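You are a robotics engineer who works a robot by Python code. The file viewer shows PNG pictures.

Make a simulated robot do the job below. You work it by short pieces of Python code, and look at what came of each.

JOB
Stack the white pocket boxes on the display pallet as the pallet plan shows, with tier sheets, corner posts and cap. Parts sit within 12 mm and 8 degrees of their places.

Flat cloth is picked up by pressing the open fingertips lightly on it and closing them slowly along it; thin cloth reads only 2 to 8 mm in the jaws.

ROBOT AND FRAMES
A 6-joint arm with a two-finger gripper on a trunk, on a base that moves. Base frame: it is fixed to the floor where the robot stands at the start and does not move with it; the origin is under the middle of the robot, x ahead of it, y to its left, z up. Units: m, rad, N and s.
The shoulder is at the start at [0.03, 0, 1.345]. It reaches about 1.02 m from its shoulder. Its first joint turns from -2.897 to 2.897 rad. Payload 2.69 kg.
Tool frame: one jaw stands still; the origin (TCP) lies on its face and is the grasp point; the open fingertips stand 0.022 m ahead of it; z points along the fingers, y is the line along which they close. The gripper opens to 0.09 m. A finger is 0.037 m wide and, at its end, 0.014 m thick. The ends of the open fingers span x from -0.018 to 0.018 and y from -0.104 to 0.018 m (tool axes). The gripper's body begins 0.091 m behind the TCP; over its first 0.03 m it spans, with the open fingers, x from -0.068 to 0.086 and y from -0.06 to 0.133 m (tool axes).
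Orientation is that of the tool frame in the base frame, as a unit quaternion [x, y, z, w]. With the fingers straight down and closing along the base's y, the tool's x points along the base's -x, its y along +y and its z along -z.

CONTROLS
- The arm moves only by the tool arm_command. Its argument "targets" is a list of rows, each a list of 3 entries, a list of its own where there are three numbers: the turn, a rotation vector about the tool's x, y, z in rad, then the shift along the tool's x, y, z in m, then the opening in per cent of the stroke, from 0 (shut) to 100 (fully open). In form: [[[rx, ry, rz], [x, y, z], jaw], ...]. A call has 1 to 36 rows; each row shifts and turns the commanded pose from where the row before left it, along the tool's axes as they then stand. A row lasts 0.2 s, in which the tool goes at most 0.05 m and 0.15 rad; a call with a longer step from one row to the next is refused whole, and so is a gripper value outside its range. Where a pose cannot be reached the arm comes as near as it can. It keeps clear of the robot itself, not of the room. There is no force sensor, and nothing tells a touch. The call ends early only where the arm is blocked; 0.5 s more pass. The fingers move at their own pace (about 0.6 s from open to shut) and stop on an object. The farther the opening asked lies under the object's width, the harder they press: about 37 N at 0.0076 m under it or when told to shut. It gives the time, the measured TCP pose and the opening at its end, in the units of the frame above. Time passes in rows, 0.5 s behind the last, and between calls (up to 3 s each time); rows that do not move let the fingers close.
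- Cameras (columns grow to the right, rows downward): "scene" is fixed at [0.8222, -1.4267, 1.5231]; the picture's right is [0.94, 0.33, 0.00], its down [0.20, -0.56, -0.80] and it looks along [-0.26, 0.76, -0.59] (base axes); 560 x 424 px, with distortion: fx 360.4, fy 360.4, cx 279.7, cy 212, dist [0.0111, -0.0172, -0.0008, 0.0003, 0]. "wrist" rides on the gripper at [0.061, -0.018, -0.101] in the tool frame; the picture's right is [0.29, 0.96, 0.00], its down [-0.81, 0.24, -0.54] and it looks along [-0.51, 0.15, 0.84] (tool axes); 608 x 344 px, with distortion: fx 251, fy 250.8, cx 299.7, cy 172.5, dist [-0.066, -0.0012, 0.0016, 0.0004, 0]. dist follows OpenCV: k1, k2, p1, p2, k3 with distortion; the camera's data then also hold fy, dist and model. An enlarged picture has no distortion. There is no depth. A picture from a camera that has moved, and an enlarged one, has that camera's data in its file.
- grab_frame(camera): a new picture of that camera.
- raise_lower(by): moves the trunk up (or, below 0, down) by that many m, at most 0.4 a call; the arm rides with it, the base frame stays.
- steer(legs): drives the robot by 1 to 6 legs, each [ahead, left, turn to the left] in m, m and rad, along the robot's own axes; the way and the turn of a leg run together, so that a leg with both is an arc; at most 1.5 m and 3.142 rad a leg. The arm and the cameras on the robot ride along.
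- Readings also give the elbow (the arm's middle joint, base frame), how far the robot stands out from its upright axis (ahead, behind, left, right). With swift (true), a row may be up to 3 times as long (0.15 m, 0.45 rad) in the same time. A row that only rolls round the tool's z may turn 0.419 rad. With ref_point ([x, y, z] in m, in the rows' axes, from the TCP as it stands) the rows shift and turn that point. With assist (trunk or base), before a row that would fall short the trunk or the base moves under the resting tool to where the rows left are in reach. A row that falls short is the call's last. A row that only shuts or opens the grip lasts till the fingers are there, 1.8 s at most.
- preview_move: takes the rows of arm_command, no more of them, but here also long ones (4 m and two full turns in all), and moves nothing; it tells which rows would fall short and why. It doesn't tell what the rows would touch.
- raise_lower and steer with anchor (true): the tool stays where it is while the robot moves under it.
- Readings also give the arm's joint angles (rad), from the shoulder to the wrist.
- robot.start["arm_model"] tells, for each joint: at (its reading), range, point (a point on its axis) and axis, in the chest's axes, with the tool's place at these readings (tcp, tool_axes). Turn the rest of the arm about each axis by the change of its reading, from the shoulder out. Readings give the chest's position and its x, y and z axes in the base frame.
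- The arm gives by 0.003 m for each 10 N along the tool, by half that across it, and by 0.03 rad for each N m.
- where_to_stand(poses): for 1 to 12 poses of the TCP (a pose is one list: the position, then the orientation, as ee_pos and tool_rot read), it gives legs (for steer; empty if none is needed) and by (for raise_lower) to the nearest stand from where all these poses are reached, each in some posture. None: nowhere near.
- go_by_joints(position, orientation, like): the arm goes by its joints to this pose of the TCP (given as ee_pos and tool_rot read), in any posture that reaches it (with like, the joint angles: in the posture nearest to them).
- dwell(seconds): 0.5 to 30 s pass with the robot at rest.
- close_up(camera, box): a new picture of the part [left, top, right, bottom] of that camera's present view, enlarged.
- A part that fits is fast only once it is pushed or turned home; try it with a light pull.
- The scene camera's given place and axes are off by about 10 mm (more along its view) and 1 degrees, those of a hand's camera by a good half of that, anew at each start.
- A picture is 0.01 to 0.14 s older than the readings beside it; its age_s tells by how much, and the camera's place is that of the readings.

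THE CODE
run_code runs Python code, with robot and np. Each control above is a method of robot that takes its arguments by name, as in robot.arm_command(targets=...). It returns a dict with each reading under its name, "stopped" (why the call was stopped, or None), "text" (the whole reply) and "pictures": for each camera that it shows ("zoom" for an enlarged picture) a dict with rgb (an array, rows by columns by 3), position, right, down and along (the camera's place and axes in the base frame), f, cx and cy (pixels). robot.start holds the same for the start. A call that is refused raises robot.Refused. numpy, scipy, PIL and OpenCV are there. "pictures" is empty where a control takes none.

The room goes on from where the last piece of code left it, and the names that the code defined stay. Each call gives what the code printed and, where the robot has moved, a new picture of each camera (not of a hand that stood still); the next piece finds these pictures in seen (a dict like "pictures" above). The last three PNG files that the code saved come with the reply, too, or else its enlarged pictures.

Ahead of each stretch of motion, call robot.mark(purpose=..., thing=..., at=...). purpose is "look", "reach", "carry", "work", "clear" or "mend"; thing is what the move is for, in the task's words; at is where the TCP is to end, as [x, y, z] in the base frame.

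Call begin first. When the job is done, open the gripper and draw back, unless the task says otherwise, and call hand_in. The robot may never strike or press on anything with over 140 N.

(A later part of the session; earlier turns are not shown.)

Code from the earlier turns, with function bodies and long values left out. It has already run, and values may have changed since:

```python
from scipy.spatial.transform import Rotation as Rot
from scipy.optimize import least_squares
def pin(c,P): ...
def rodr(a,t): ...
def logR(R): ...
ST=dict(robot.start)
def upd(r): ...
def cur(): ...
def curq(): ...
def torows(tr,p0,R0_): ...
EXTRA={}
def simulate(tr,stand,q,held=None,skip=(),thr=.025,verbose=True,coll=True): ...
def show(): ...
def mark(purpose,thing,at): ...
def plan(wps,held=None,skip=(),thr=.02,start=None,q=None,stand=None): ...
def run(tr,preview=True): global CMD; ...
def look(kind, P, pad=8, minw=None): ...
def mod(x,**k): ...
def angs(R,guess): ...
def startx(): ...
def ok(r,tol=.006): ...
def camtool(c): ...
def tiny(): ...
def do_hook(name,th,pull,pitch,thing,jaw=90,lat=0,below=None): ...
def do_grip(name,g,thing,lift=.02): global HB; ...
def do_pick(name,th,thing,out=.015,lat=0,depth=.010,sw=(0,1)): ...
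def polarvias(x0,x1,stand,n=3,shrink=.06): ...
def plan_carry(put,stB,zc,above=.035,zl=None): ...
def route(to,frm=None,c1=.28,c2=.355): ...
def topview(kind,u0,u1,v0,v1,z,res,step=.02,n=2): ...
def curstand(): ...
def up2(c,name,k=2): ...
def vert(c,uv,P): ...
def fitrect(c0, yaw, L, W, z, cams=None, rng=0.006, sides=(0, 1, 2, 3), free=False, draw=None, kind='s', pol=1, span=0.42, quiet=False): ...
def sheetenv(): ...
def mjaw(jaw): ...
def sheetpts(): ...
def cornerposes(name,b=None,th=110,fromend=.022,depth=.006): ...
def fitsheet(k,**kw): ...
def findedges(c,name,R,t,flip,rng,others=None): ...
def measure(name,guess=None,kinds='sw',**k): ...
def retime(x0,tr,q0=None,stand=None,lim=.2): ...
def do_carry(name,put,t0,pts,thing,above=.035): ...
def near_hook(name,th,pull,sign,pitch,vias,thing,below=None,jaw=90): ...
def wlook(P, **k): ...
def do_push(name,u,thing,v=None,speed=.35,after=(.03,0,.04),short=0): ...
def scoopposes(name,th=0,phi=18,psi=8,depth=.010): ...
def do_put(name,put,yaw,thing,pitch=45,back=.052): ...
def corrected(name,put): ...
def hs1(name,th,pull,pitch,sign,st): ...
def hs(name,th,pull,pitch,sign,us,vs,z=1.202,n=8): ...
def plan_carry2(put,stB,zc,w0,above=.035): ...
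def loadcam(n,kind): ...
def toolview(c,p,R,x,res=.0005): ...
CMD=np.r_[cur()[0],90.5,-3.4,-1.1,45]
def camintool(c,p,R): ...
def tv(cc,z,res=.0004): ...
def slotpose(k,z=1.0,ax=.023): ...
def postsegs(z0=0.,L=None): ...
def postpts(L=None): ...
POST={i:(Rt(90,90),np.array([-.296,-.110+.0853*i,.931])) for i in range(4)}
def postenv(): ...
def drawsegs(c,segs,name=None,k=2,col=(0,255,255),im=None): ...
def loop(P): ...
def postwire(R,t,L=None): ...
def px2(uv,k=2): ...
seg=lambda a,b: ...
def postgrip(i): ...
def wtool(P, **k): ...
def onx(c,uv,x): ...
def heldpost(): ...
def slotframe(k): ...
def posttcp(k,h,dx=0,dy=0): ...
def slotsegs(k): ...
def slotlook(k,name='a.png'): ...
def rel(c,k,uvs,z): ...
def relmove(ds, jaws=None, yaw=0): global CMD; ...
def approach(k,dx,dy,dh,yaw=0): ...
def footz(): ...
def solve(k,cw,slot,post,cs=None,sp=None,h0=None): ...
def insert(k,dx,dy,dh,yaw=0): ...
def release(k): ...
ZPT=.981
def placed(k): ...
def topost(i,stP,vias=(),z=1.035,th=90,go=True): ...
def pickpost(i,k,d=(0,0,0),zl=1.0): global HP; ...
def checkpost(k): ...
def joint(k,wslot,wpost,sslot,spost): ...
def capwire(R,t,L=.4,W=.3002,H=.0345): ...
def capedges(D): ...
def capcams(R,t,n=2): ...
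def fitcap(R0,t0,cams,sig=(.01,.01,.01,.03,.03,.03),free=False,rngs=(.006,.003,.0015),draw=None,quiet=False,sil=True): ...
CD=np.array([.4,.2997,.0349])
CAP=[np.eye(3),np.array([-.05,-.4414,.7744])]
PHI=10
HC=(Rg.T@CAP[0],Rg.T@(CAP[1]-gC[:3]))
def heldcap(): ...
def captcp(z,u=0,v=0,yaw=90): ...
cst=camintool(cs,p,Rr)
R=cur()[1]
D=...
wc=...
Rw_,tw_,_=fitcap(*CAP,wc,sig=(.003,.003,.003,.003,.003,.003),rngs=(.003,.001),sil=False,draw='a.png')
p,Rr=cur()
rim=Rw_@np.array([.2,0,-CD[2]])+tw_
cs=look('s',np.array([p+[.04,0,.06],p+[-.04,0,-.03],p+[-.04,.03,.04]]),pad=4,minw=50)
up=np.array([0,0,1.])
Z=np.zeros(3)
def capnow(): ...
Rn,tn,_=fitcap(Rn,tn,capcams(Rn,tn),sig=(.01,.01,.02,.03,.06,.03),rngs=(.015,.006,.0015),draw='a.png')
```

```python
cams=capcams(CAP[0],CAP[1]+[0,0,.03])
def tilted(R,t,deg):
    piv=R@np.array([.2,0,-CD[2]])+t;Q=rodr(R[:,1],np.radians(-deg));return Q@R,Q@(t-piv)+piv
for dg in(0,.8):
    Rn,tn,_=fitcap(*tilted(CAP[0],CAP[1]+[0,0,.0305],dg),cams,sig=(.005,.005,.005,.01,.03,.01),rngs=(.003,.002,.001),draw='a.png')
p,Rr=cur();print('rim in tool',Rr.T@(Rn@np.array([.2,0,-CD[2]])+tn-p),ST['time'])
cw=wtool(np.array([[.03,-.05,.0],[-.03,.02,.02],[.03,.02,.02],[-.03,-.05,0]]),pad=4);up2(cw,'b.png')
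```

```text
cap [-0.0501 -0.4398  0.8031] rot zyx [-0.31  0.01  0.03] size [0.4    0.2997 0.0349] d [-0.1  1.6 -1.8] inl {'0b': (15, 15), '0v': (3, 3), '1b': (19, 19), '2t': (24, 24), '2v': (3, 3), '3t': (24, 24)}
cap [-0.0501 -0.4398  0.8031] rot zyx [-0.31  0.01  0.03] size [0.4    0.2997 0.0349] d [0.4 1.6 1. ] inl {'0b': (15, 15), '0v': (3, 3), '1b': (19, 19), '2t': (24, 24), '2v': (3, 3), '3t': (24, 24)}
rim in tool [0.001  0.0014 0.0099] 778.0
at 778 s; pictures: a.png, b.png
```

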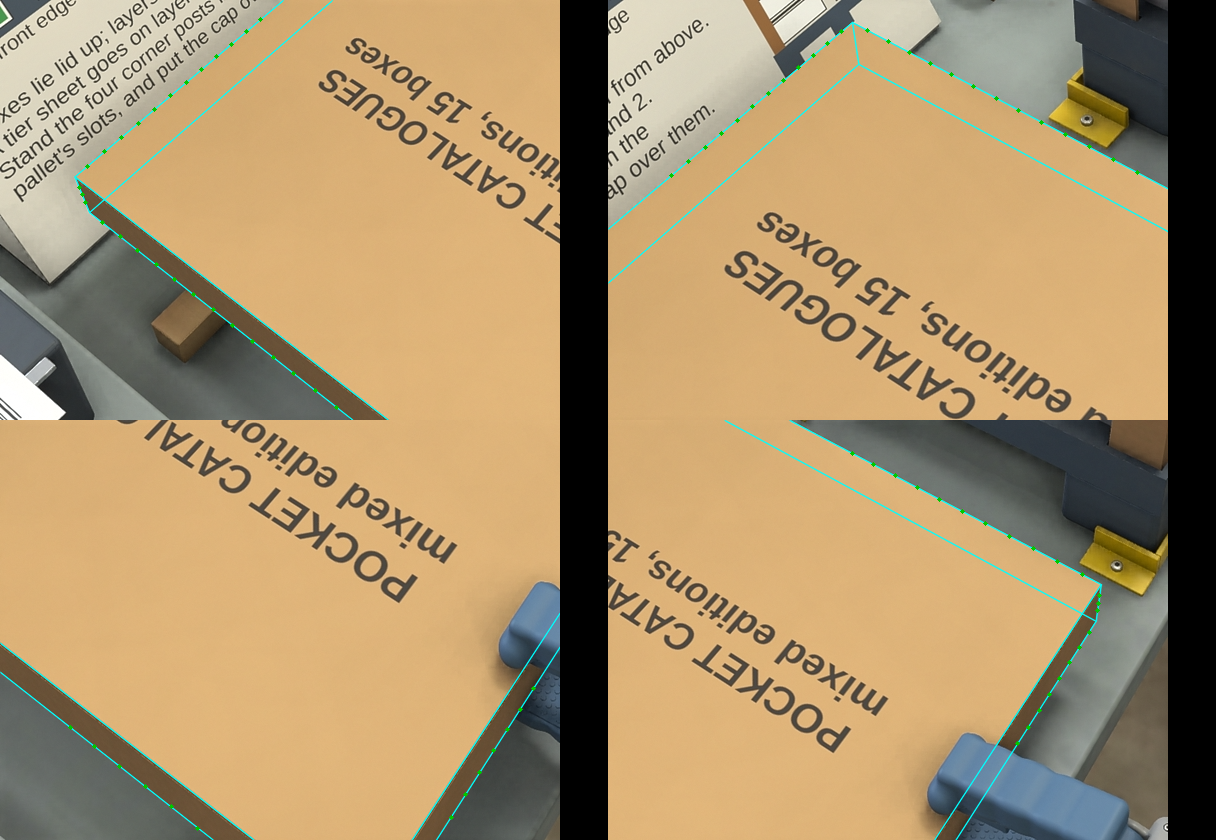

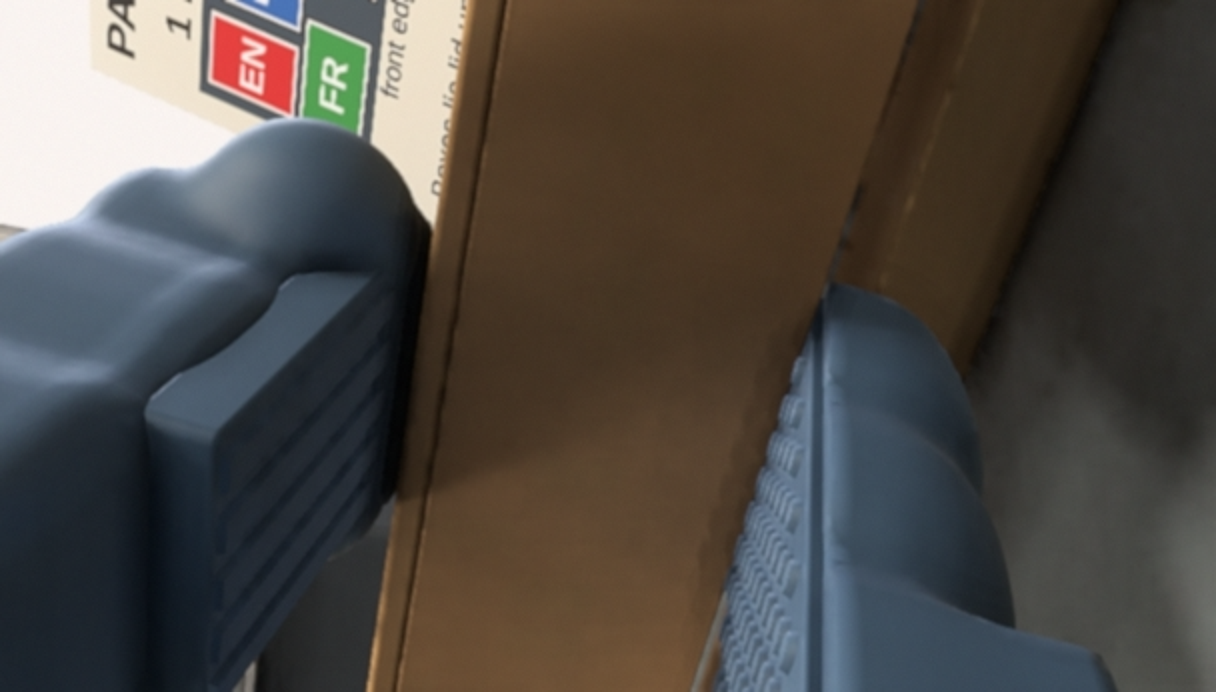

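```python
p,Rr=cur();HC=(Rr.T@Rn,Rr.T@(tn-p)+[0,-.0012,-.0007]);EXTRA['cap']=None
hv=captcp(.982+.025+.035);hv[6]=26;print(hv)
x0=startx()
w=[(mod(x0,du=.01,z=.99),.9,.6),(np.array([.08,-.37,1.16,36,PHI,0,26]),.95,.6),(np.array([0,-.15,1.165,72,PHI,0,26]),.95,.6),(np.array([0,.195,1.15,89,PHI,0,26]),.95,.5),(hv,.6,.3)]
tr=plan(w,held=heldcap(),thr=.05);tr=retime(x0,tr);print(len(tr));print(robot.preview_move(targets=torows(tr[:36],*cur()))['text'][:300]);print(tr.round(2))
```

```text
[ 0.001   0.2091  1.0089 90.3303  9.9608  0.     26.    ]
29 rows err 0.0000 q_end [  48.   58.  102. -125.  -92.  -73.] margins [94. 26.  8. 39. 19. 55.] min|j6| 62 maxstep 0.35
   near: held-board2 10mm@0, fixed-FR5 12mm@28, fixed-DE5 14mm@28, held-postBLB 27mm@28, held-postBRB 27mm@28, held-postBLA 27mm@28, held-postFRA 27mm@28, held-postFRB 27mm@28, held-postBRA 27mm@28, held-postFLB 27mm@28, held-postFLA 27mm@28, held-DE5 28mm@28, held-DE4 28mm@28, held-EN5 29mm@28, held-FR4 29mm@28, held-FR5 30mm@28, held-batten 44mm@0, moving-FR5 47mm@28, fixed-table 47mm@0, moving-DE5 48mm@28
33
every row is in reach
[[ 0.16 -0.44  0.79  0.01  9.95 -0.03 26.  ]
 [ 0.16 -0.44  0.82  0.01  9.95 -0.03 26.  ]
 [ 0.16 -0.44  0.87  0.01  9.95 -0.03 26.  ]
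 [ 0.17 -0.44  0.91  0.01  9.95 -0.03 26.  ]
 [ 0.17 -0.44  0.95  0.6   9.95 -0.03 26.  ]
 [ 0.16 -0.43  0.99  3.63  9.95 -0.02 26.  ]
 [ 0.15 -0.42  1.03  9.28  9.96 -0.02 26.  ]
 [ 0.13 -0.41  1.07 16.78  9.97 -0.01 26.  ]
 [ 0.11 -0.39  1.1  23.71  9.98 -0.01 26.  ]
 [ 0.1  -0.38  1.13 29.87  9.99 -0.01 26.  ]
 [ 0.08 -0.36  1.14 35.37  9.99 -0.   26.  ]
 [ 0.07 -0.34  1.16 40.33 10.   -0.   26.  ]
 [ 0.06 -0.32  1.16 44.63 10.   -0.   26.  ]
 [ 0.05 -0.29  1.16 48.81 10.   -0.   26.  ]
 [ 0.04 -0.27  1.16 52.8  10.   -0.   26.  ]
 [ 0.03 -0.24  1.16 56.8  10.   -0.   26.  ]
 [ 0.02 -0.22  1.16 60.8  10.   -0.   26.  ]
 [ 0.02 -0.19  1.16 64.83 10.   -0.   26.  ]
 [ 0.01 -0.16  1.16 68.83 10.   -0.   26.  ]
 [ 0.   -0.12  1.16 72.63 10.   -0.   26.  ]
 [ 0.   -0.08  1.16 75.57 10.   -0.   26.  ]
 [ 0.   -0.03  1.16 77.79 10.   -0.   26.  ]
 [ 0.    0.01  1.16 80.02 10.    0.   26.  ]
 [ 0.    0.06  1.16 82.25 10.    0.   26.  ]
 [ 0.    0.1   1.15 84.48 10.    0.   26.  ]
 [ 0.    0.15  1.15 86.67 10.    0.   26.  ]
 [ 0.    0.18  1.14 88.33 10.    0.   26.  ]
 [ 0.    0.2   1.12 89.22  9.99  0.   26.  ]
 [ 0.    0.2   1.09 89.53  9.98  0.   26.  ]
 [ 0.    0.2   1.07 89.8   9.98  0.   26.  ]
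 [ 0.    0.21  1.04 90.06  9.97  0.   26.  ]
 [ 0.    0.21  1.02 90.26  9.96  0.   26.  ]
 [ 0.    0.21  1.01 90.33  9.96  0.   26.  ]]
at 778 s; pictures: scene, wrist
```

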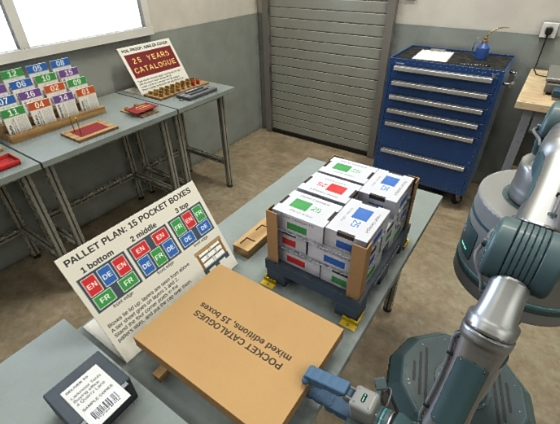

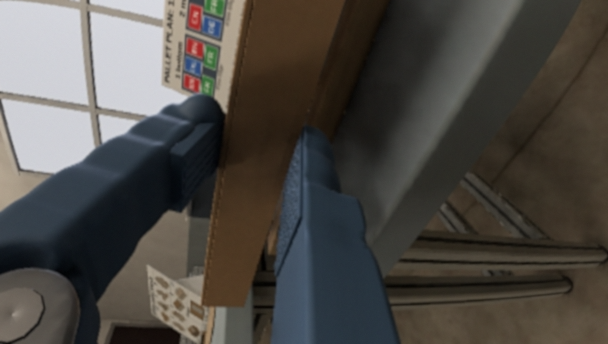

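```python
w=[(mod(x0,du=.008,z=.99),.85,.6),(np.array([.055,-.385,1.16,34,PHI,0,26]),.9,.6),(np.array([-.055,-.16,1.165,68,PHI,0,26]),.9,.6),(np.array([0,.197,1.15,89,PHI,0,26]),.9,.5),(hv,.55,.3)]
tr=plan(w,held=heldcap(),thr=.027);tr=retime(x0,tr);print(len(tr));o=simulate(tr[3:-4],curstand(),curq(),held=heldcap(),thr=.05);assert len(tr)<=36 and all(v[0]>.02 for v in o[4].values())
r=run(tr);ok(r,.012)
Rn,tn=capnow();print(tn);cams=capcams(Rn,tn);Rn,tn,_=fitcap(Rn,tn,cams,sig=(.005,.005,.005,.01,.03,.01),rngs=(.004,.002,.001),draw='a.png')
```

```text
32 rows err 0.0000 q_end [  48.   58.  102. -125.  -92.  -73.] margins [94. 26. 14. 39. 19. 55.] min|j6| 59 maxstep 0.30
   near: held-board2 10mm@0, fixed-FR5 12mm@31, fixed-DE5 14mm@31, held-postBLB 27mm@31, held-postBRB 27mm@31, held-postBLA 27mm@31, held-postFRA 27mm@31, held-postFRB 27mm@31, held-postBRA 27mm@31, held-postFLA 27mm@31, held-postFLB 27mm@31
35
28 rows err 0.0000 q_end [  48.   48.  106. -123.  -94.  -68.] margins [94. 42. 14. 41. 19. 55.] min|j6| 59 maxstep 0.20
   near: held-board2 31mm@0, block-DE5 50mm@22
t 785.5 tcp [0.0003 0.2116 1.0064] ang [89.86  9.86 -0.32] w 0.0344 q [  48.   57.  104. -124.  -91.  -74.] stand [   0.47     0.171 -164.616    1.201]
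  err mm [-0.6  2.5 -2.5] deg [-0.1   0.31 -0.42]
[-0.002   0.0026  1.0399]
cap [-0.0045  0.0113  1.0392] rot zyx [89.66  0.84  0.73] size [0.4    0.2997 0.0349] d [-2.6  8.7 -0.6] inl {'0t': (10, 16), '1b': (11, 15), '1v': (3, 3), '3t': (24, 24)}
at 786 s; pictures: scene, wrist, a.png
```

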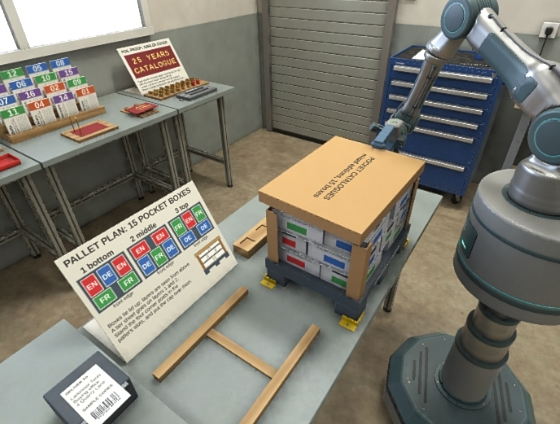

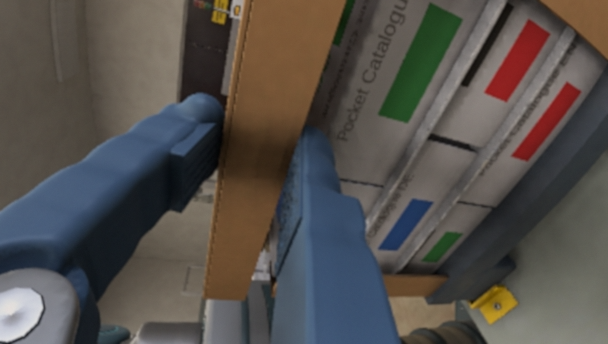

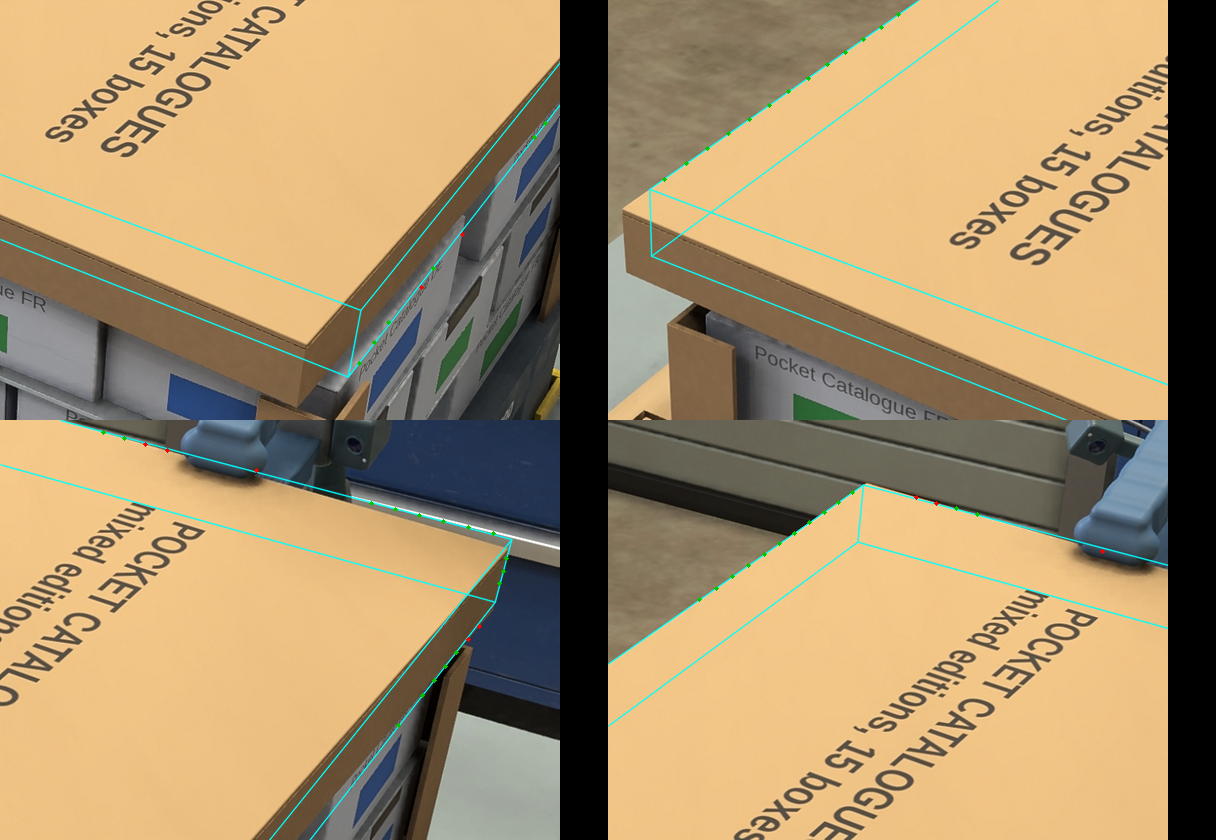

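```python
R0c,t0c=capnow()
def cornerfit(R0,t0,obs):
    def f(x):
        R=Rot.from_rotvec(x[3:]).as_matrix()@R0;return np.concatenate([pin(c,(R@(np.array(s)*CD*[.5,.5,1])+t0+x[:3])[None])[0]-uv for c,s,uv in obs])
    s=least_squares(f,np.zeros(6));print('px',np.abs(s.fun).max().round(1));return Rot.from_rotvec(s.x[3:]).as_matrix()@R0,t0+s.x[:3]
Rn,tn=cornerfit(R0c,t0c,[(cams[0],(-1,-1,0),(306,346)),(cams[0],(-1,-1,-1),(299,406)),(cams[1],(-1,1,0),(14,209)),(cams[1],(-1,1,-1),(18,272)),(cams[2],(1,-1,0),(511,120)),(cams[3],(1,1,0),(256,64))])
cams=capcams(Rn,tn);Rn,tn,_=fitcap(Rn,tn,cams,sig=(.005,.005,.005,.01,.03,.01),rngs=(.002,.001),draw='a.png')
def capreport(R,t):
    for nm,s in dict(FR=(1,-1),BR=(1,1),FL=(-1,-1),BL=(-1,1)).items():
        P=R@np.array([s[0]*CD[0]/2,s[1]*CD[1]/2,-CD[2]])+t;print(nm,'rim corner off mm',((P-[-s[1]*CD[1]/2,s[0]*CD[0]/2,ZPT])*1000).round(1))
    p,Rr=cur();print('rim in tool',Rr.T@(R@np.array([.2,0,-CD[2]])+t-p))
capreport(Rn,tn)
cw=wtool(np.array([[.03,-.05,.0],[-.03,.02,.02],[.03,.02,.02],[-.03,-.05,0]]),pad=4);up2(cw,'b.png')
```

```text
px 3.4
cap [-0.0104  0.0021  1.0338] rot zyx [87.13 -1.55  0.75] size [0.4    0.2997 0.0349] d [-0.4  1.  -1.5] inl {'0t': (22, 24), '1b': (23, 24), '1v': (3, 3), '2b': (24, 24), '3t': (24, 24), '3v': (3, 3)}
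FR rim corner off mm [-0.9 -4.7 21.4]
BR rim corner off mm [-0.5 10.2 25.3]
FL rim corner off mm [-21.   -4.1  10.6]
BL rim corner off mm [-20.6  10.8  14.5]
rim in tool [0.0011 0.0005 0.009 ]
at 786 s; pictures: a.png, b.png
```

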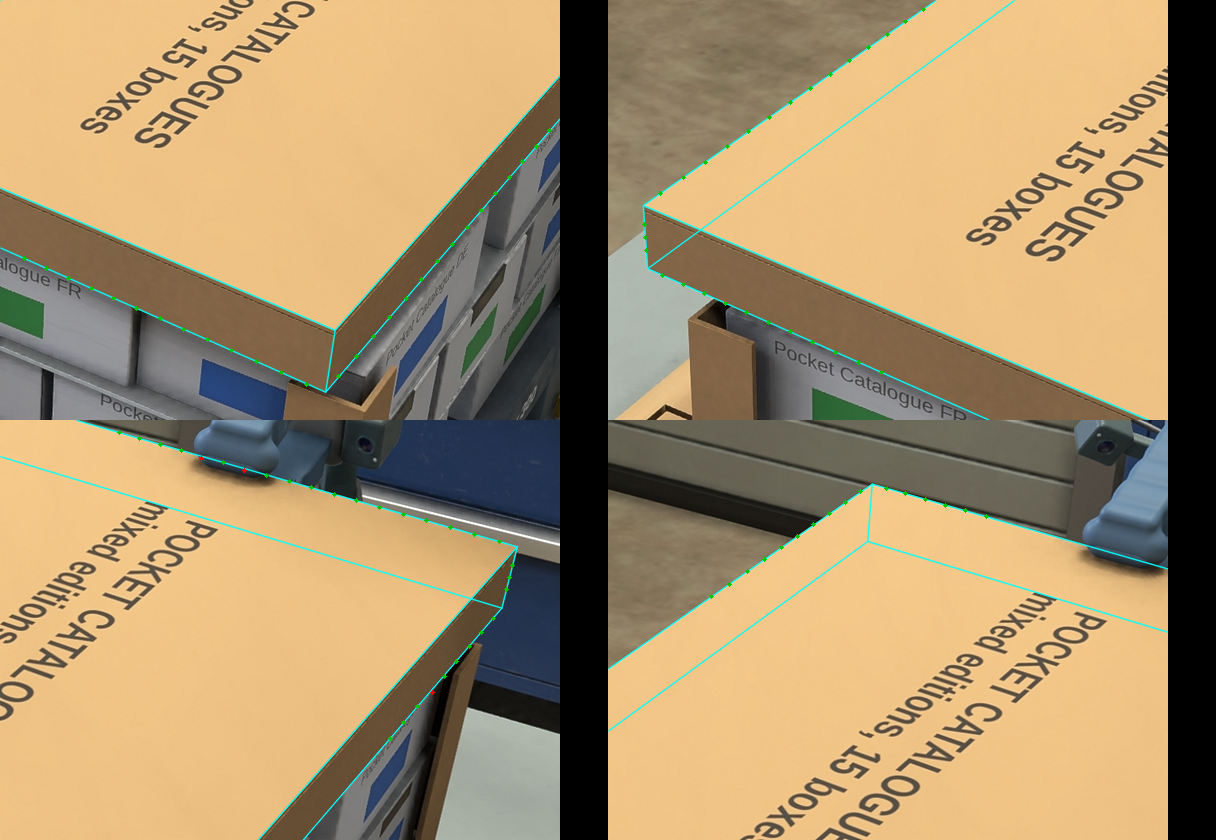

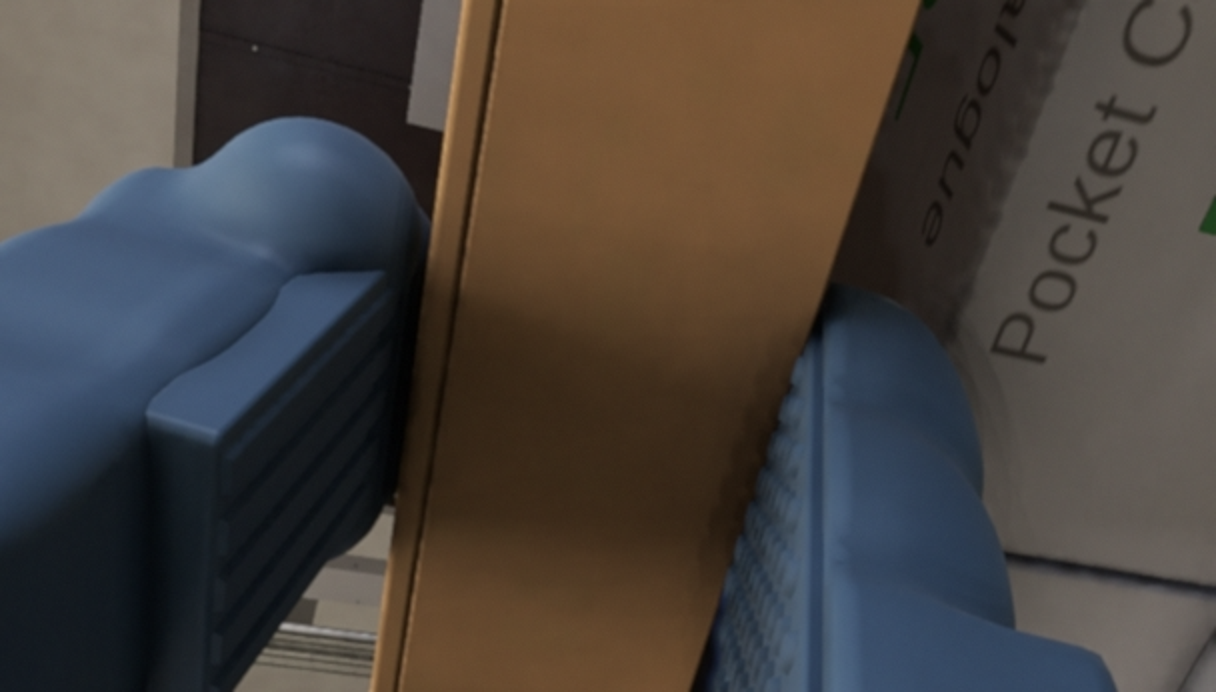

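```python
RIMT=np.array([.001,0,.009])
def rimof(R,t): return R@np.array([.2,0,-CD[2]])+t
def captarget(hn,hf,u=0,v=0,yaw=0,roll=0):
    # hn, hf: height of the near and the far rim over the post tops
    R=Rot.from_euler('ZYX',[90+yaw,-np.degrees((hn-hf)/.4),roll],degrees=True).as_matrix();rim=np.array([u,.2+v,ZPT+hn]);return R,rim-R@np.array([.2,0,-CD[2]])
def capmove(cur_,goals,jaw=26):
    # relative rows that take the held cap from its measured pose through the goal poses; goals: (pose, fractions)
    global CMD
    Rt_=cur()[1];R0_,r0=cur_[0],rimof(*cur_);rows=[];Rp,pp=Rt_,r0-Rt_@RIMT;p_start=pp.copy();Ra,ra=R0_,r0
    for (Rb,tb),fs in goals:
        rb=rimof(Rb,tb);w=logR(Rb@Ra.T)
        for f in fs:
            Rk=Rot.from_rotvec(w*f).as_matrix()@Ra@R0_.T@Rt_;pk=ra+(rb-ra)*f-Rk@RIMT
            rows.append([logR(Rp.T@Rk).tolist(),(Rp.T@(pk-pp)).tolist(),jaw]);Rp,pp=Rk,pk
        Ra,ra=Rb,rb
    p0=cur()[0];r=upd(robot.arm_command(targets=rows));CMD=np.r_[p0+pp-p_start,angs(Rp,CMD[3:6]),jaw];show();return r
goal=captarget(.014,.008,v=.0005)
r=capmove((Rn,tn),[(goal,(.08,.27,.52,.77,.94,1))])
cams=capcams(*goal);Rn,tn,_=fitcap(*goal,cams,sig=(.005,.005,.005,.01,.03,.01),rngs=(.004,.002,.001),draw='a.png');capreport(Rn,tn);print(ST['time'])
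```

```text
t 787.2 tcp [0.0006 0.2084 0.9964] ang [92.97  8.87  0.62] w 0.0344 q [  47.   59.  101. -126.  -93.  -74.] stand [   0.469    0.171 -164.616    1.201]
cap [0.0005 0.0001 1.0278] rot zyx [90.3  -0.55 -0.27] size [0.4    0.2997 0.0349] d [0.5 0.1 0.9] inl {'0t': (23, 23), '1b': (18, 21), '1v': (3, 3), '2b': (23, 24), '3t': (24, 24), '3v': (3, 3)}
FR rim corner off mm [-0.3  1.2 14.5]
BR rim corner off mm [-0.3 -0.3 13.1]
FL rim corner off mm [ 1.7  1.2 10.7]
BL rim corner off mm [ 1.8 -0.3  9.3]
rim in tool [0.0013 0.0003 0.0081]
787.2
at 787 s; pictures: scene, wrist, a.png
```

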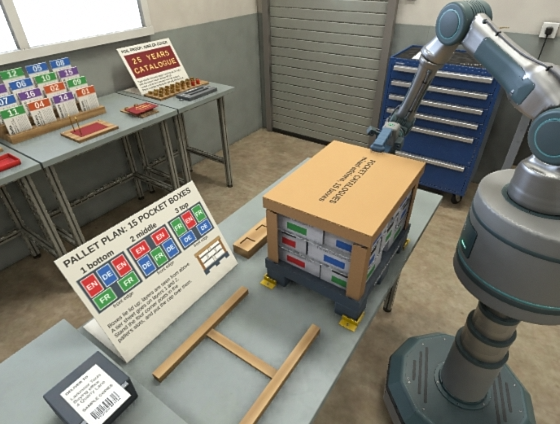

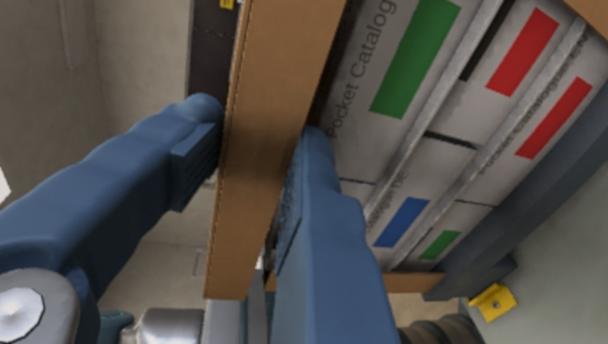

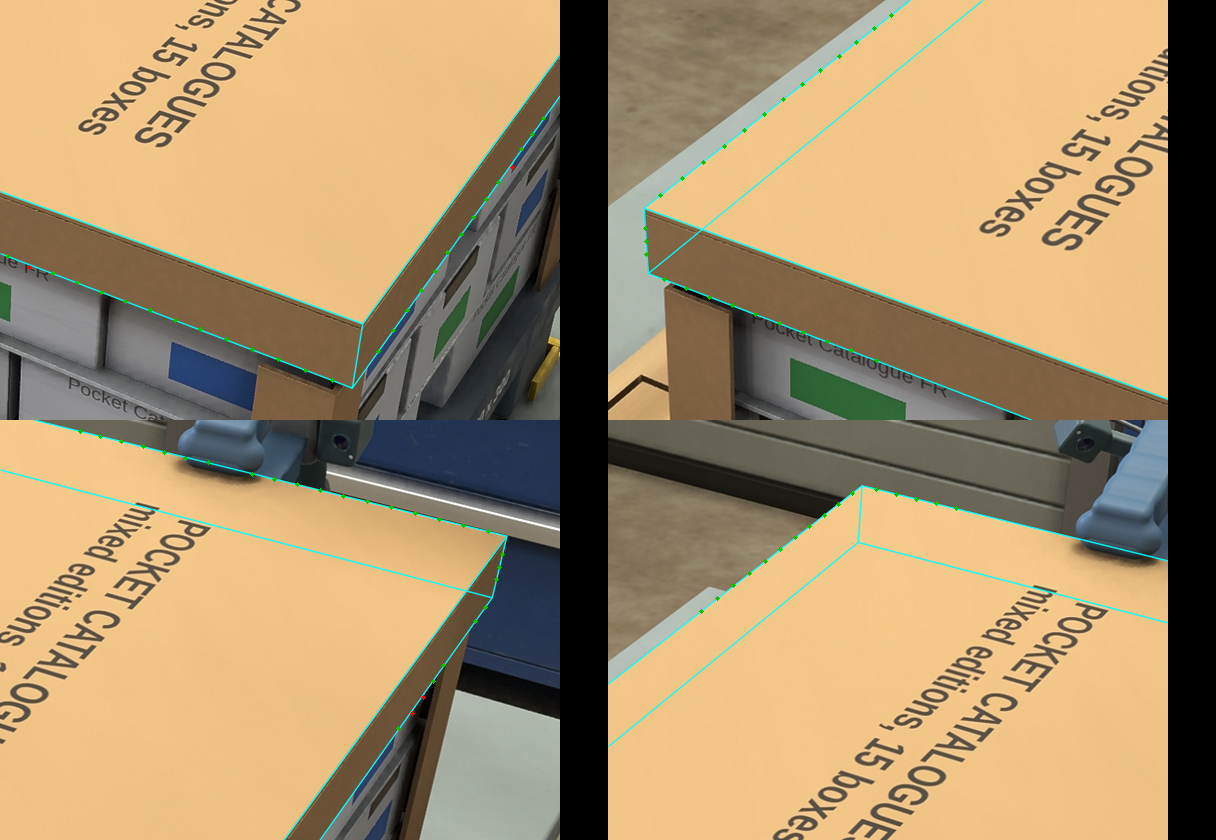

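```python
gA=captarget(.010,.006,v=-.0003);gB=captarget(-.007,-.010,v=-.0003)
r=capmove((Rn,tn),[(gA,(.35,.8,1)),(gB,(.15,.4,.65,.88,1))])
cams=capcams(*gB);Rn,tn,_=fitcap(*gB,cams,sig=(.005,.005,.005,.01,.03,.01),rngs=(.004,.002,.001),draw='a.png');capreport(Rn,tn)
cw=wlook(np.array([[.16,.2,.99],[.1,.2,.94],[.16,.19,.94],[.1,.2,1.0]]),pad=6);up2(cw,'b.png')
```

```text
t 789.3 tcp [0.0006 0.2094 0.9771] ang [92.76  7.58 -0.07] w 0.0341 q [  47.   63.  100. -125.  -93.  -76.] stand [   0.47     0.171 -164.616    1.201]
cap [ 0.0026 -0.0023  1.0116] rot zyx [90.5   0.12  0.55] size [0.4    0.2997 0.0349] d [ 2.6 -1.8  4.2] inl {'0t': (23, 23), '1b': (9, 21), '1v': (3, 3), '2b': (12, 15), '3t': (7, 15), '3v': (3, 3)}
FR rim corner off mm [ 0.5 -1.1 -6.2]
BR rim corner off mm [ 0.5 -3.7 -3.3]
FL rim corner off mm [ 4.  -1.1 -5.3]
BL rim corner off mm [ 4.1 -3.7 -2.5]
rim in tool [ 0.0007 -0.0007  0.0118]
at 789 s; pictures: scene, wrist, a.png, b.png
```

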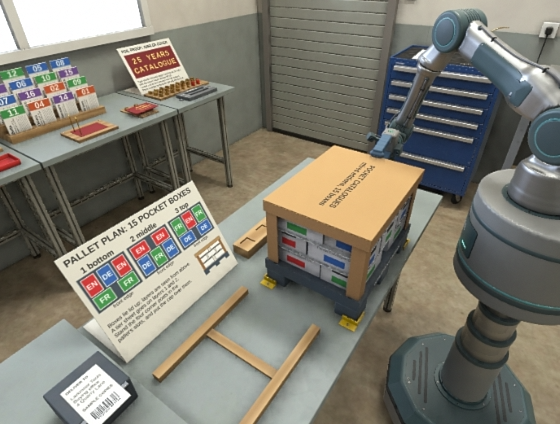

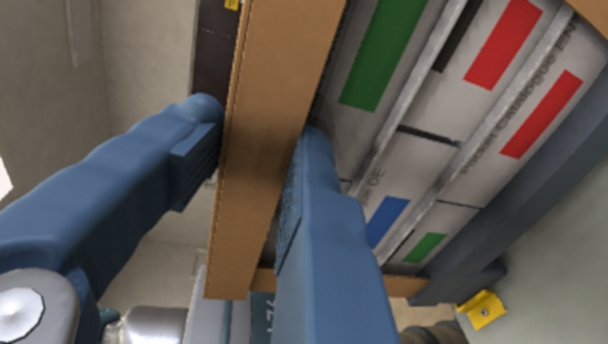

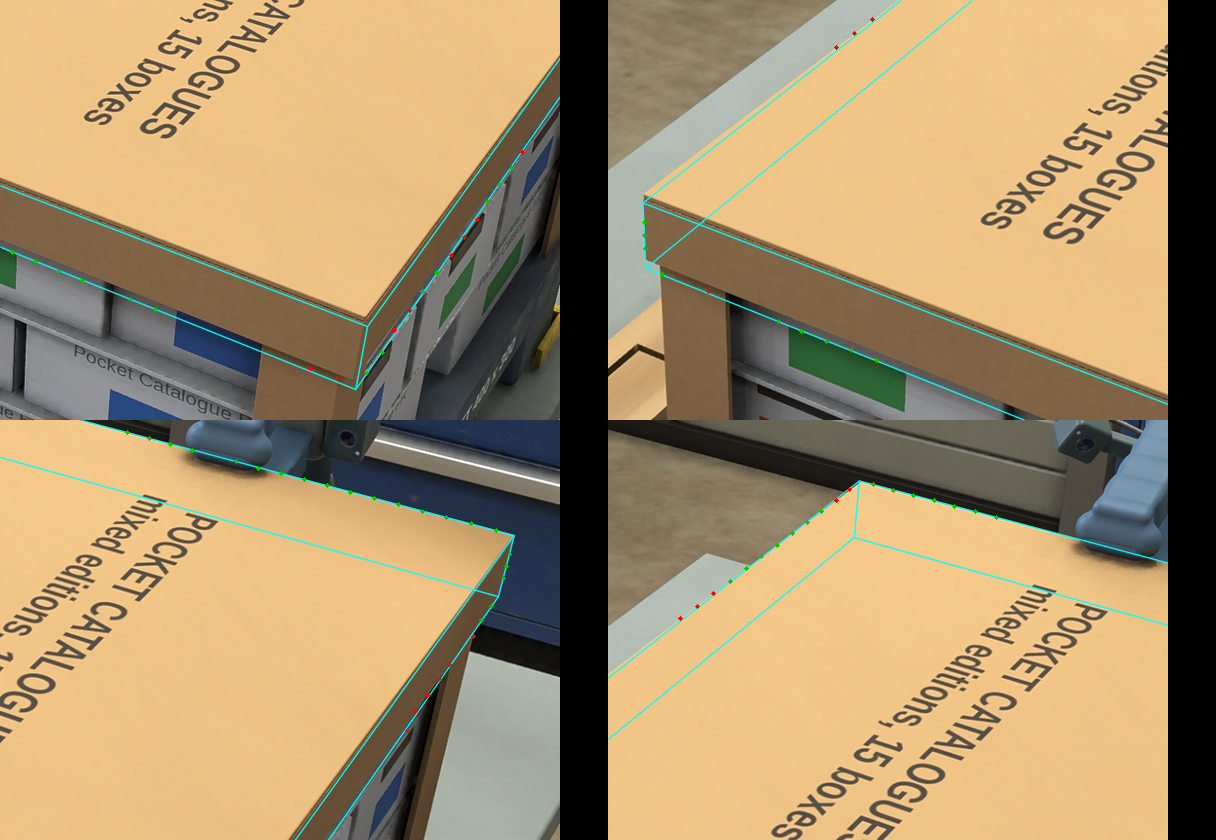

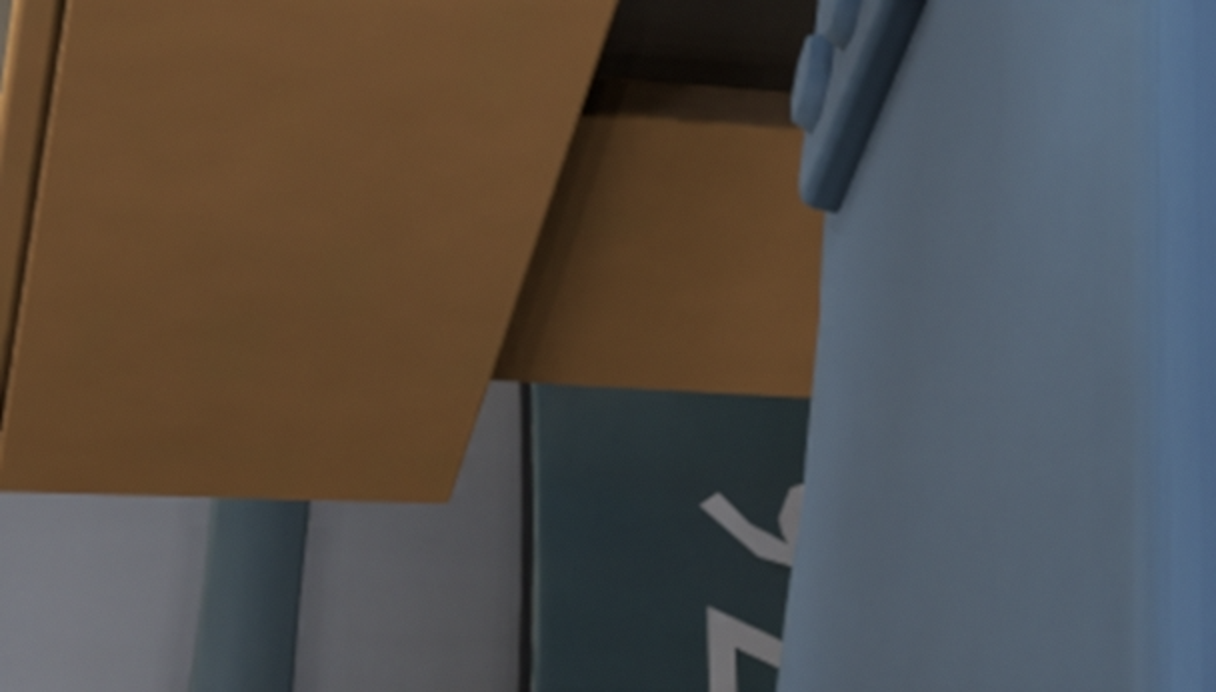

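```python
Rn,tn=cornerfit(*gB,[(cams[0],(-1,-1,0),(367,318)),(cams[0],(-1,-1,-1),(358,382)),(cams[1],(-1,1,0),(36,195)),(cams[1],(-1,1,-1),(39,260)),(cams[2],(1,-1,0),(514,116)),(cams[3],(1,1,0),(251,61))])
cams=capcams(Rn,tn);Rn,tn,_=fitcap(Rn,tn,cams,sig=(.005,.005,.005,.01,.03,.01),rngs=(.0015,.001));capreport(Rn,tn)
def cornerviews(names=('FL','BL','FR')):
    for k,fn in zip(names,('a.png','b.png','n.png')):
        R,tp=POST[k];c=look('s',np.vstack([postsegs(-.02),postsegs(.05)])@R.T+tp,pad=2,minw=40)
        a=postsegs()@R.T+tp;b=postsegs(.176)@R.T+tp;drawsegs(c,loop(a)+[(a[i],b[i]) for i in(0,1,5)],fn)
cornerviews()
```

```text
px 1.6
cap [0.0013 0.0003 1.0122] rot zyx [90.24  0.67  0.41] size [0.4    0.2997 0.0349] d [-0.8  0.7 -0.1] inl {'0t': (22, 23), '1b': (9, 10), '1v': (3, 3), '2b': (23, 24), '3t': (24, 24), '3v': (3, 3)}
FR rim corner off mm [ 0.3  0.5 -7.2]
BR rim corner off mm [ 0.3 -0.7 -5. ]
FL rim corner off mm [ 1.9  0.6 -2.5]
BL rim corner off mm [ 1.9 -0.7 -0.3]
rim in tool [0.0008 0.0009 0.0096]
at 789 s; pictures: a.png, b.png, n.png
```

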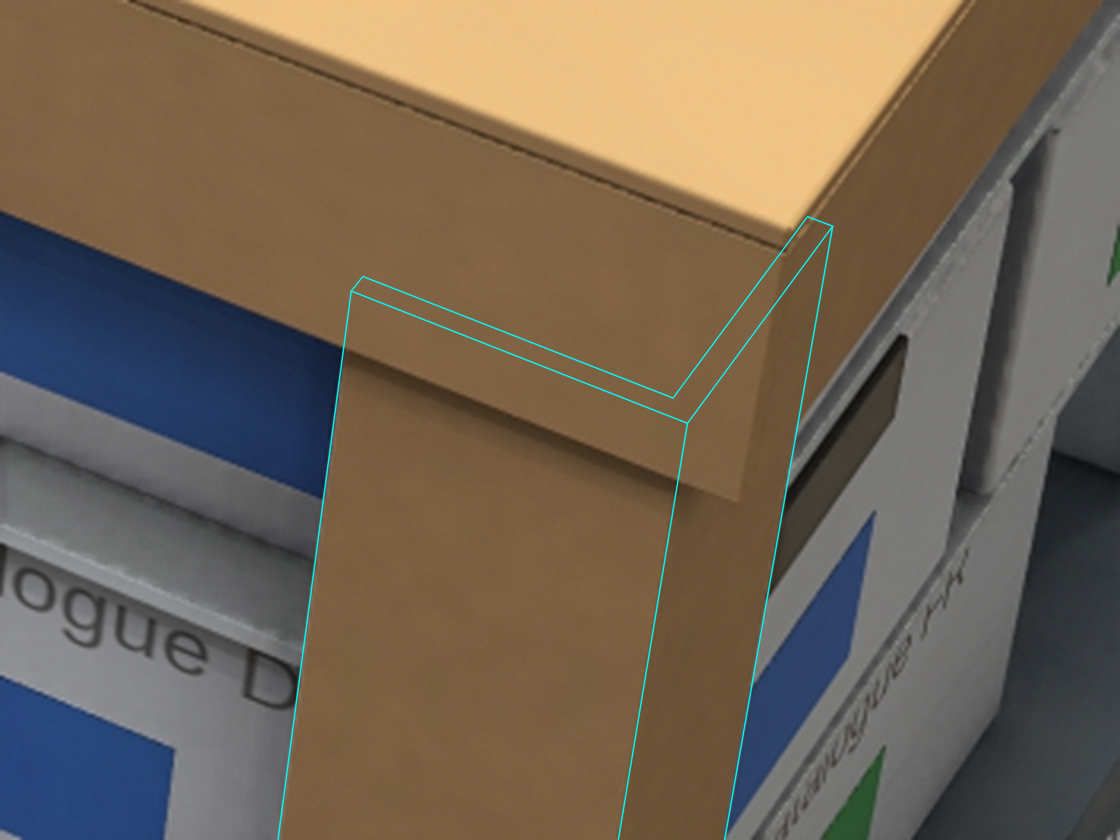

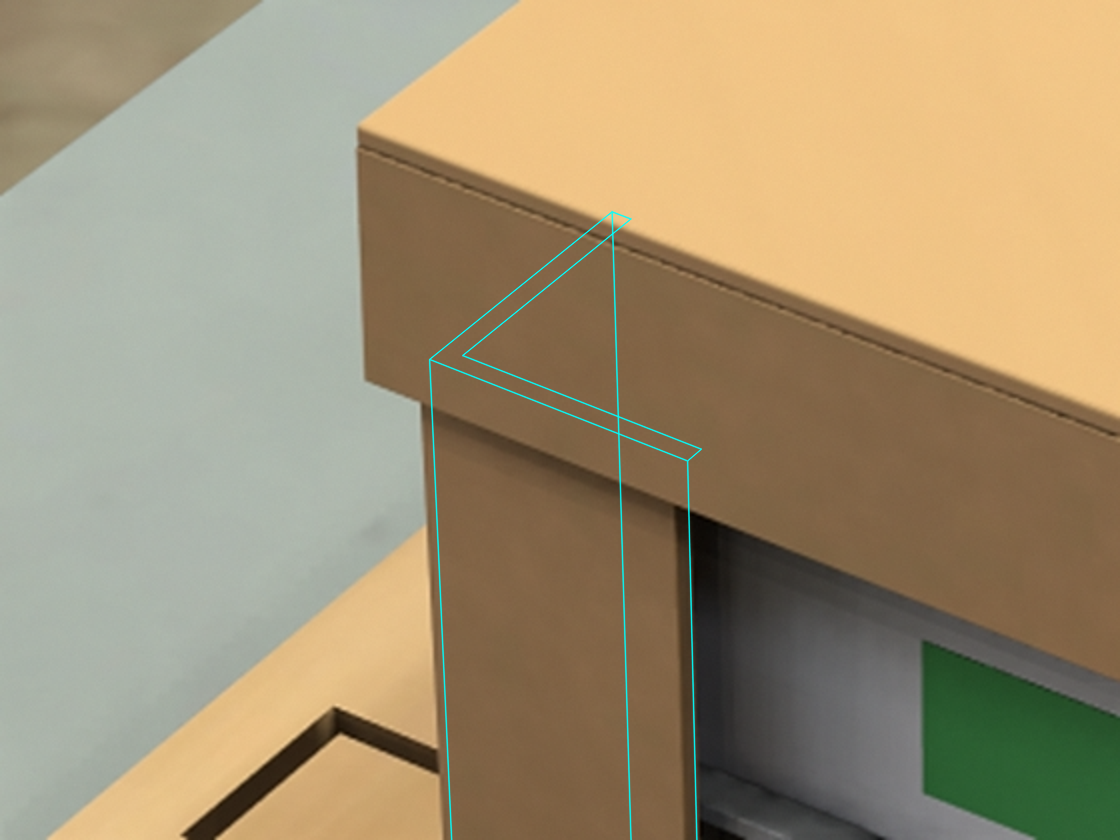

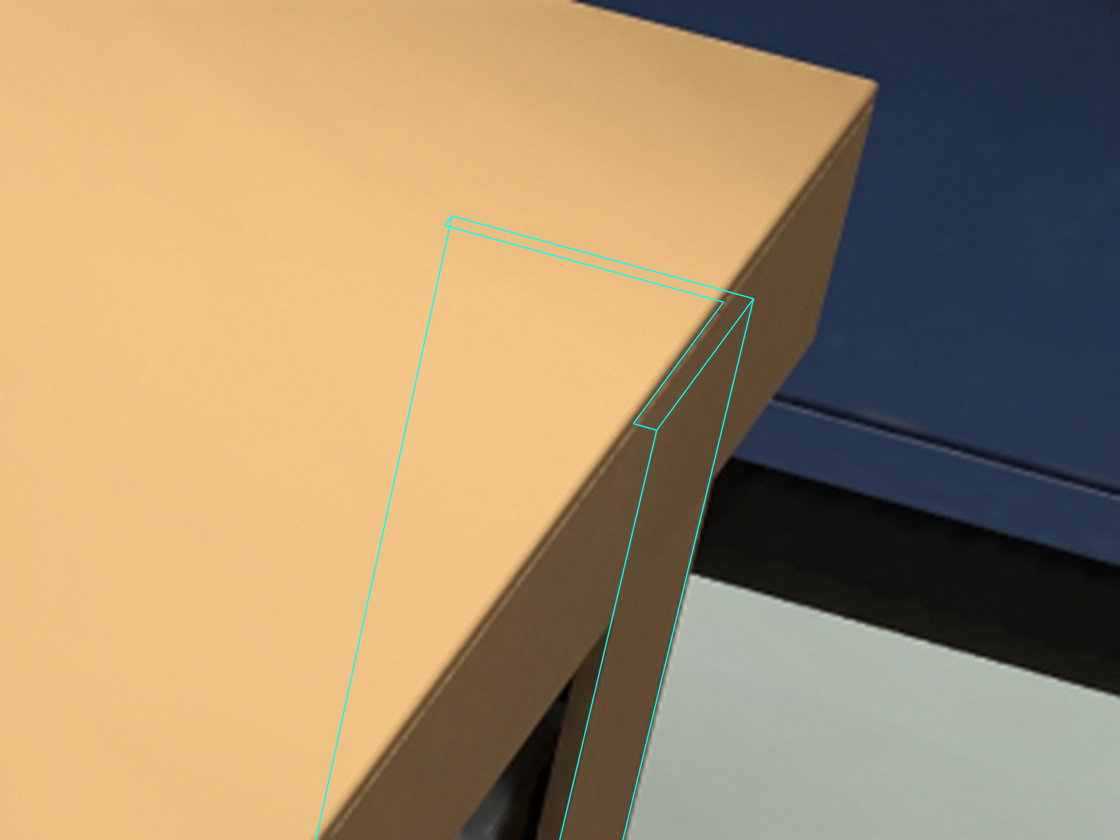

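```python
mark('mend','cap: lift its rim off the back left post',cur()[0]+[-.001,0,.012])
r=relmove([np.array(d) for d in([0,0,.002],[0,0,.004],[-.0004,0,.004],[-.0006,0,.0025])])
g_=captarget(.0055,.003,u=-.0005,yaw=.2);cams=capcams(*g_);Rn,tn,_=fitcap(*g_,cams,sig=(.005,.005,.005,.01,.03,.01),rngs=(.004,.002,.001),draw='a.png');capreport(Rn,tn)
```

```text
t 791.2 tcp [0.001  0.206  0.9872] ang [93.03  8.69  0.4 ] w 0.0344 q [  47.   61.  101. -126.  -92.  -74.] stand [   0.469    0.171 -164.616    1.2  ]
cap [ 0.001  -0.0024  1.0192] rot zyx [90.36 -0.41 -0.15] size [0.4    0.2997 0.0349] d [ 0.8 -2.2 -0.9] inl {'0t': (23, 23), '1b': (18, 20), '1v': (3, 3), '2b': (21, 23), '3t': (24, 24), '3v': (3, 3)}
FR rim corner off mm [-0.1 -1.3  5.1]
BR rim corner off mm [-0.1 -3.1  4.4]
FL rim corner off mm [ 2.3 -1.3  2.3]
BL rim corner off mm [ 2.3 -3.1  1.5]
rim in tool [0.0016 0.0002 0.0083]
at 791 s; pictures: scene, wrist, a.png
```

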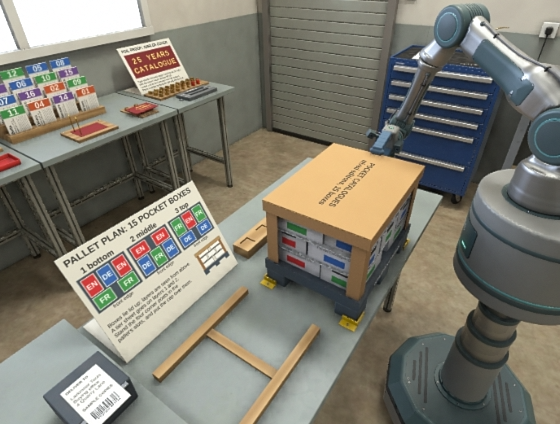

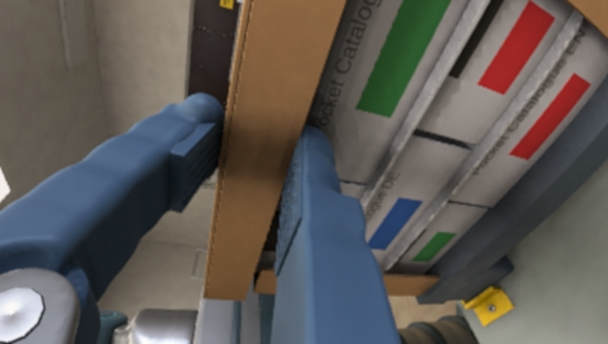

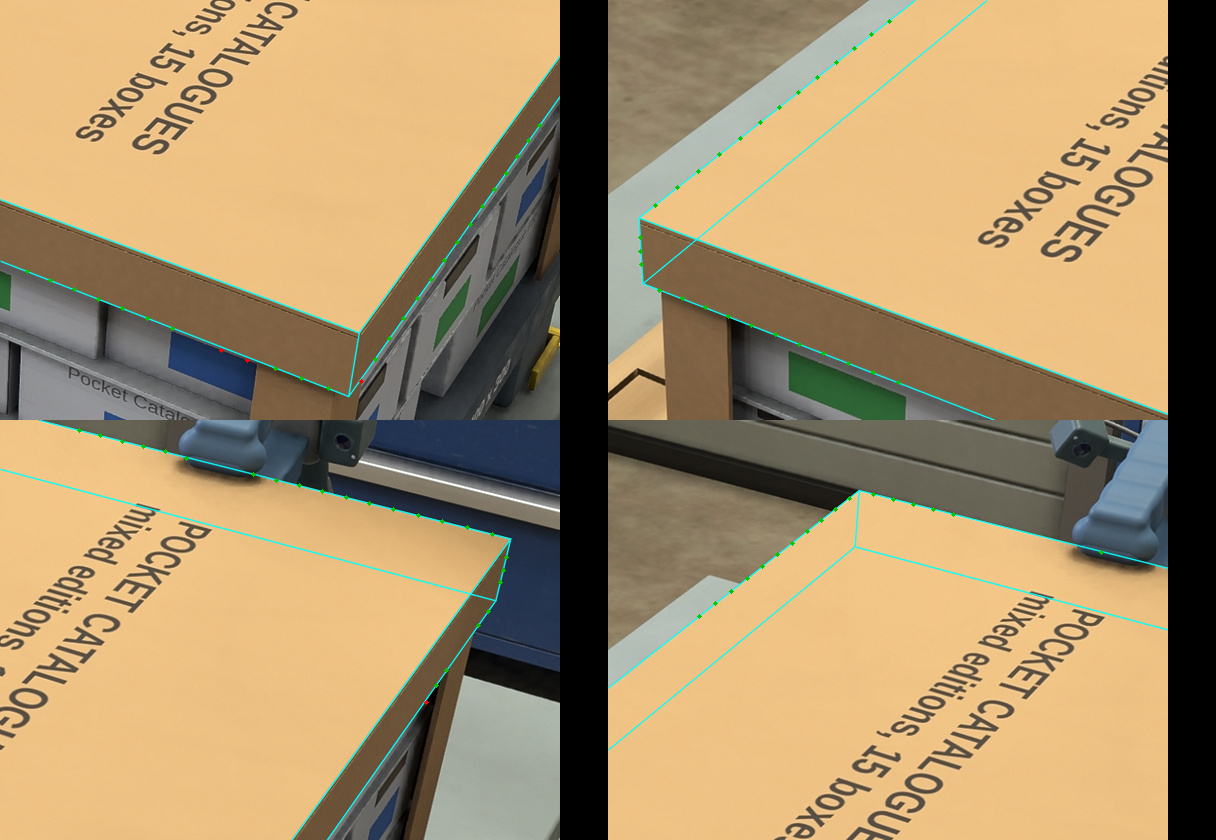

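```python
mark('carry','cap',captcp(.985))
g_=captarget(.0048,.0022,u=-.0005,v=-.0002,yaw=-.06,roll=0)
r=capmove((Rn,tn),[(g_,(.35,.8,1))])
cams=capcams(*g_);Rn,tn,_=fitcap(*g_,cams,sig=(.005,.005,.005,.01,.03,.01),rngs=(.003,.002,.001),draw='a.png');capreport(Rn,tn)
```

```text
t 792.2 tcp [-0.0004  0.2082  0.9877] ang [92.44  8.82  0.1 ] w 0.0344 q [  47.   60.  101. -125.  -92.  -74.] stand [   0.47     0.171 -164.616    1.201]
cap [-0.0011  0.      1.0191] rot zyx [89.84 -0.5   0.22] size [0.4    0.2997 0.0349] d [-0.4  0.4 -0.3] inl {'0t': (21, 23), '1b': (14, 20), '1v': (3, 3), '2b': (21, 21), '3t': (24, 24), '3v': (3, 3)}
FR rim corner off mm [-0.7 -0.1  4.4]
BR rim corner off mm [-0.7  0.7  5.5]
FL rim corner off mm [-1.8 -0.1  0.9]
BL rim corner off mm [-1.8  0.7  2. ]
rim in tool [0.0006 0.0006 0.008 ]
at 792 s; pictures: scene, wrist, a.png
```

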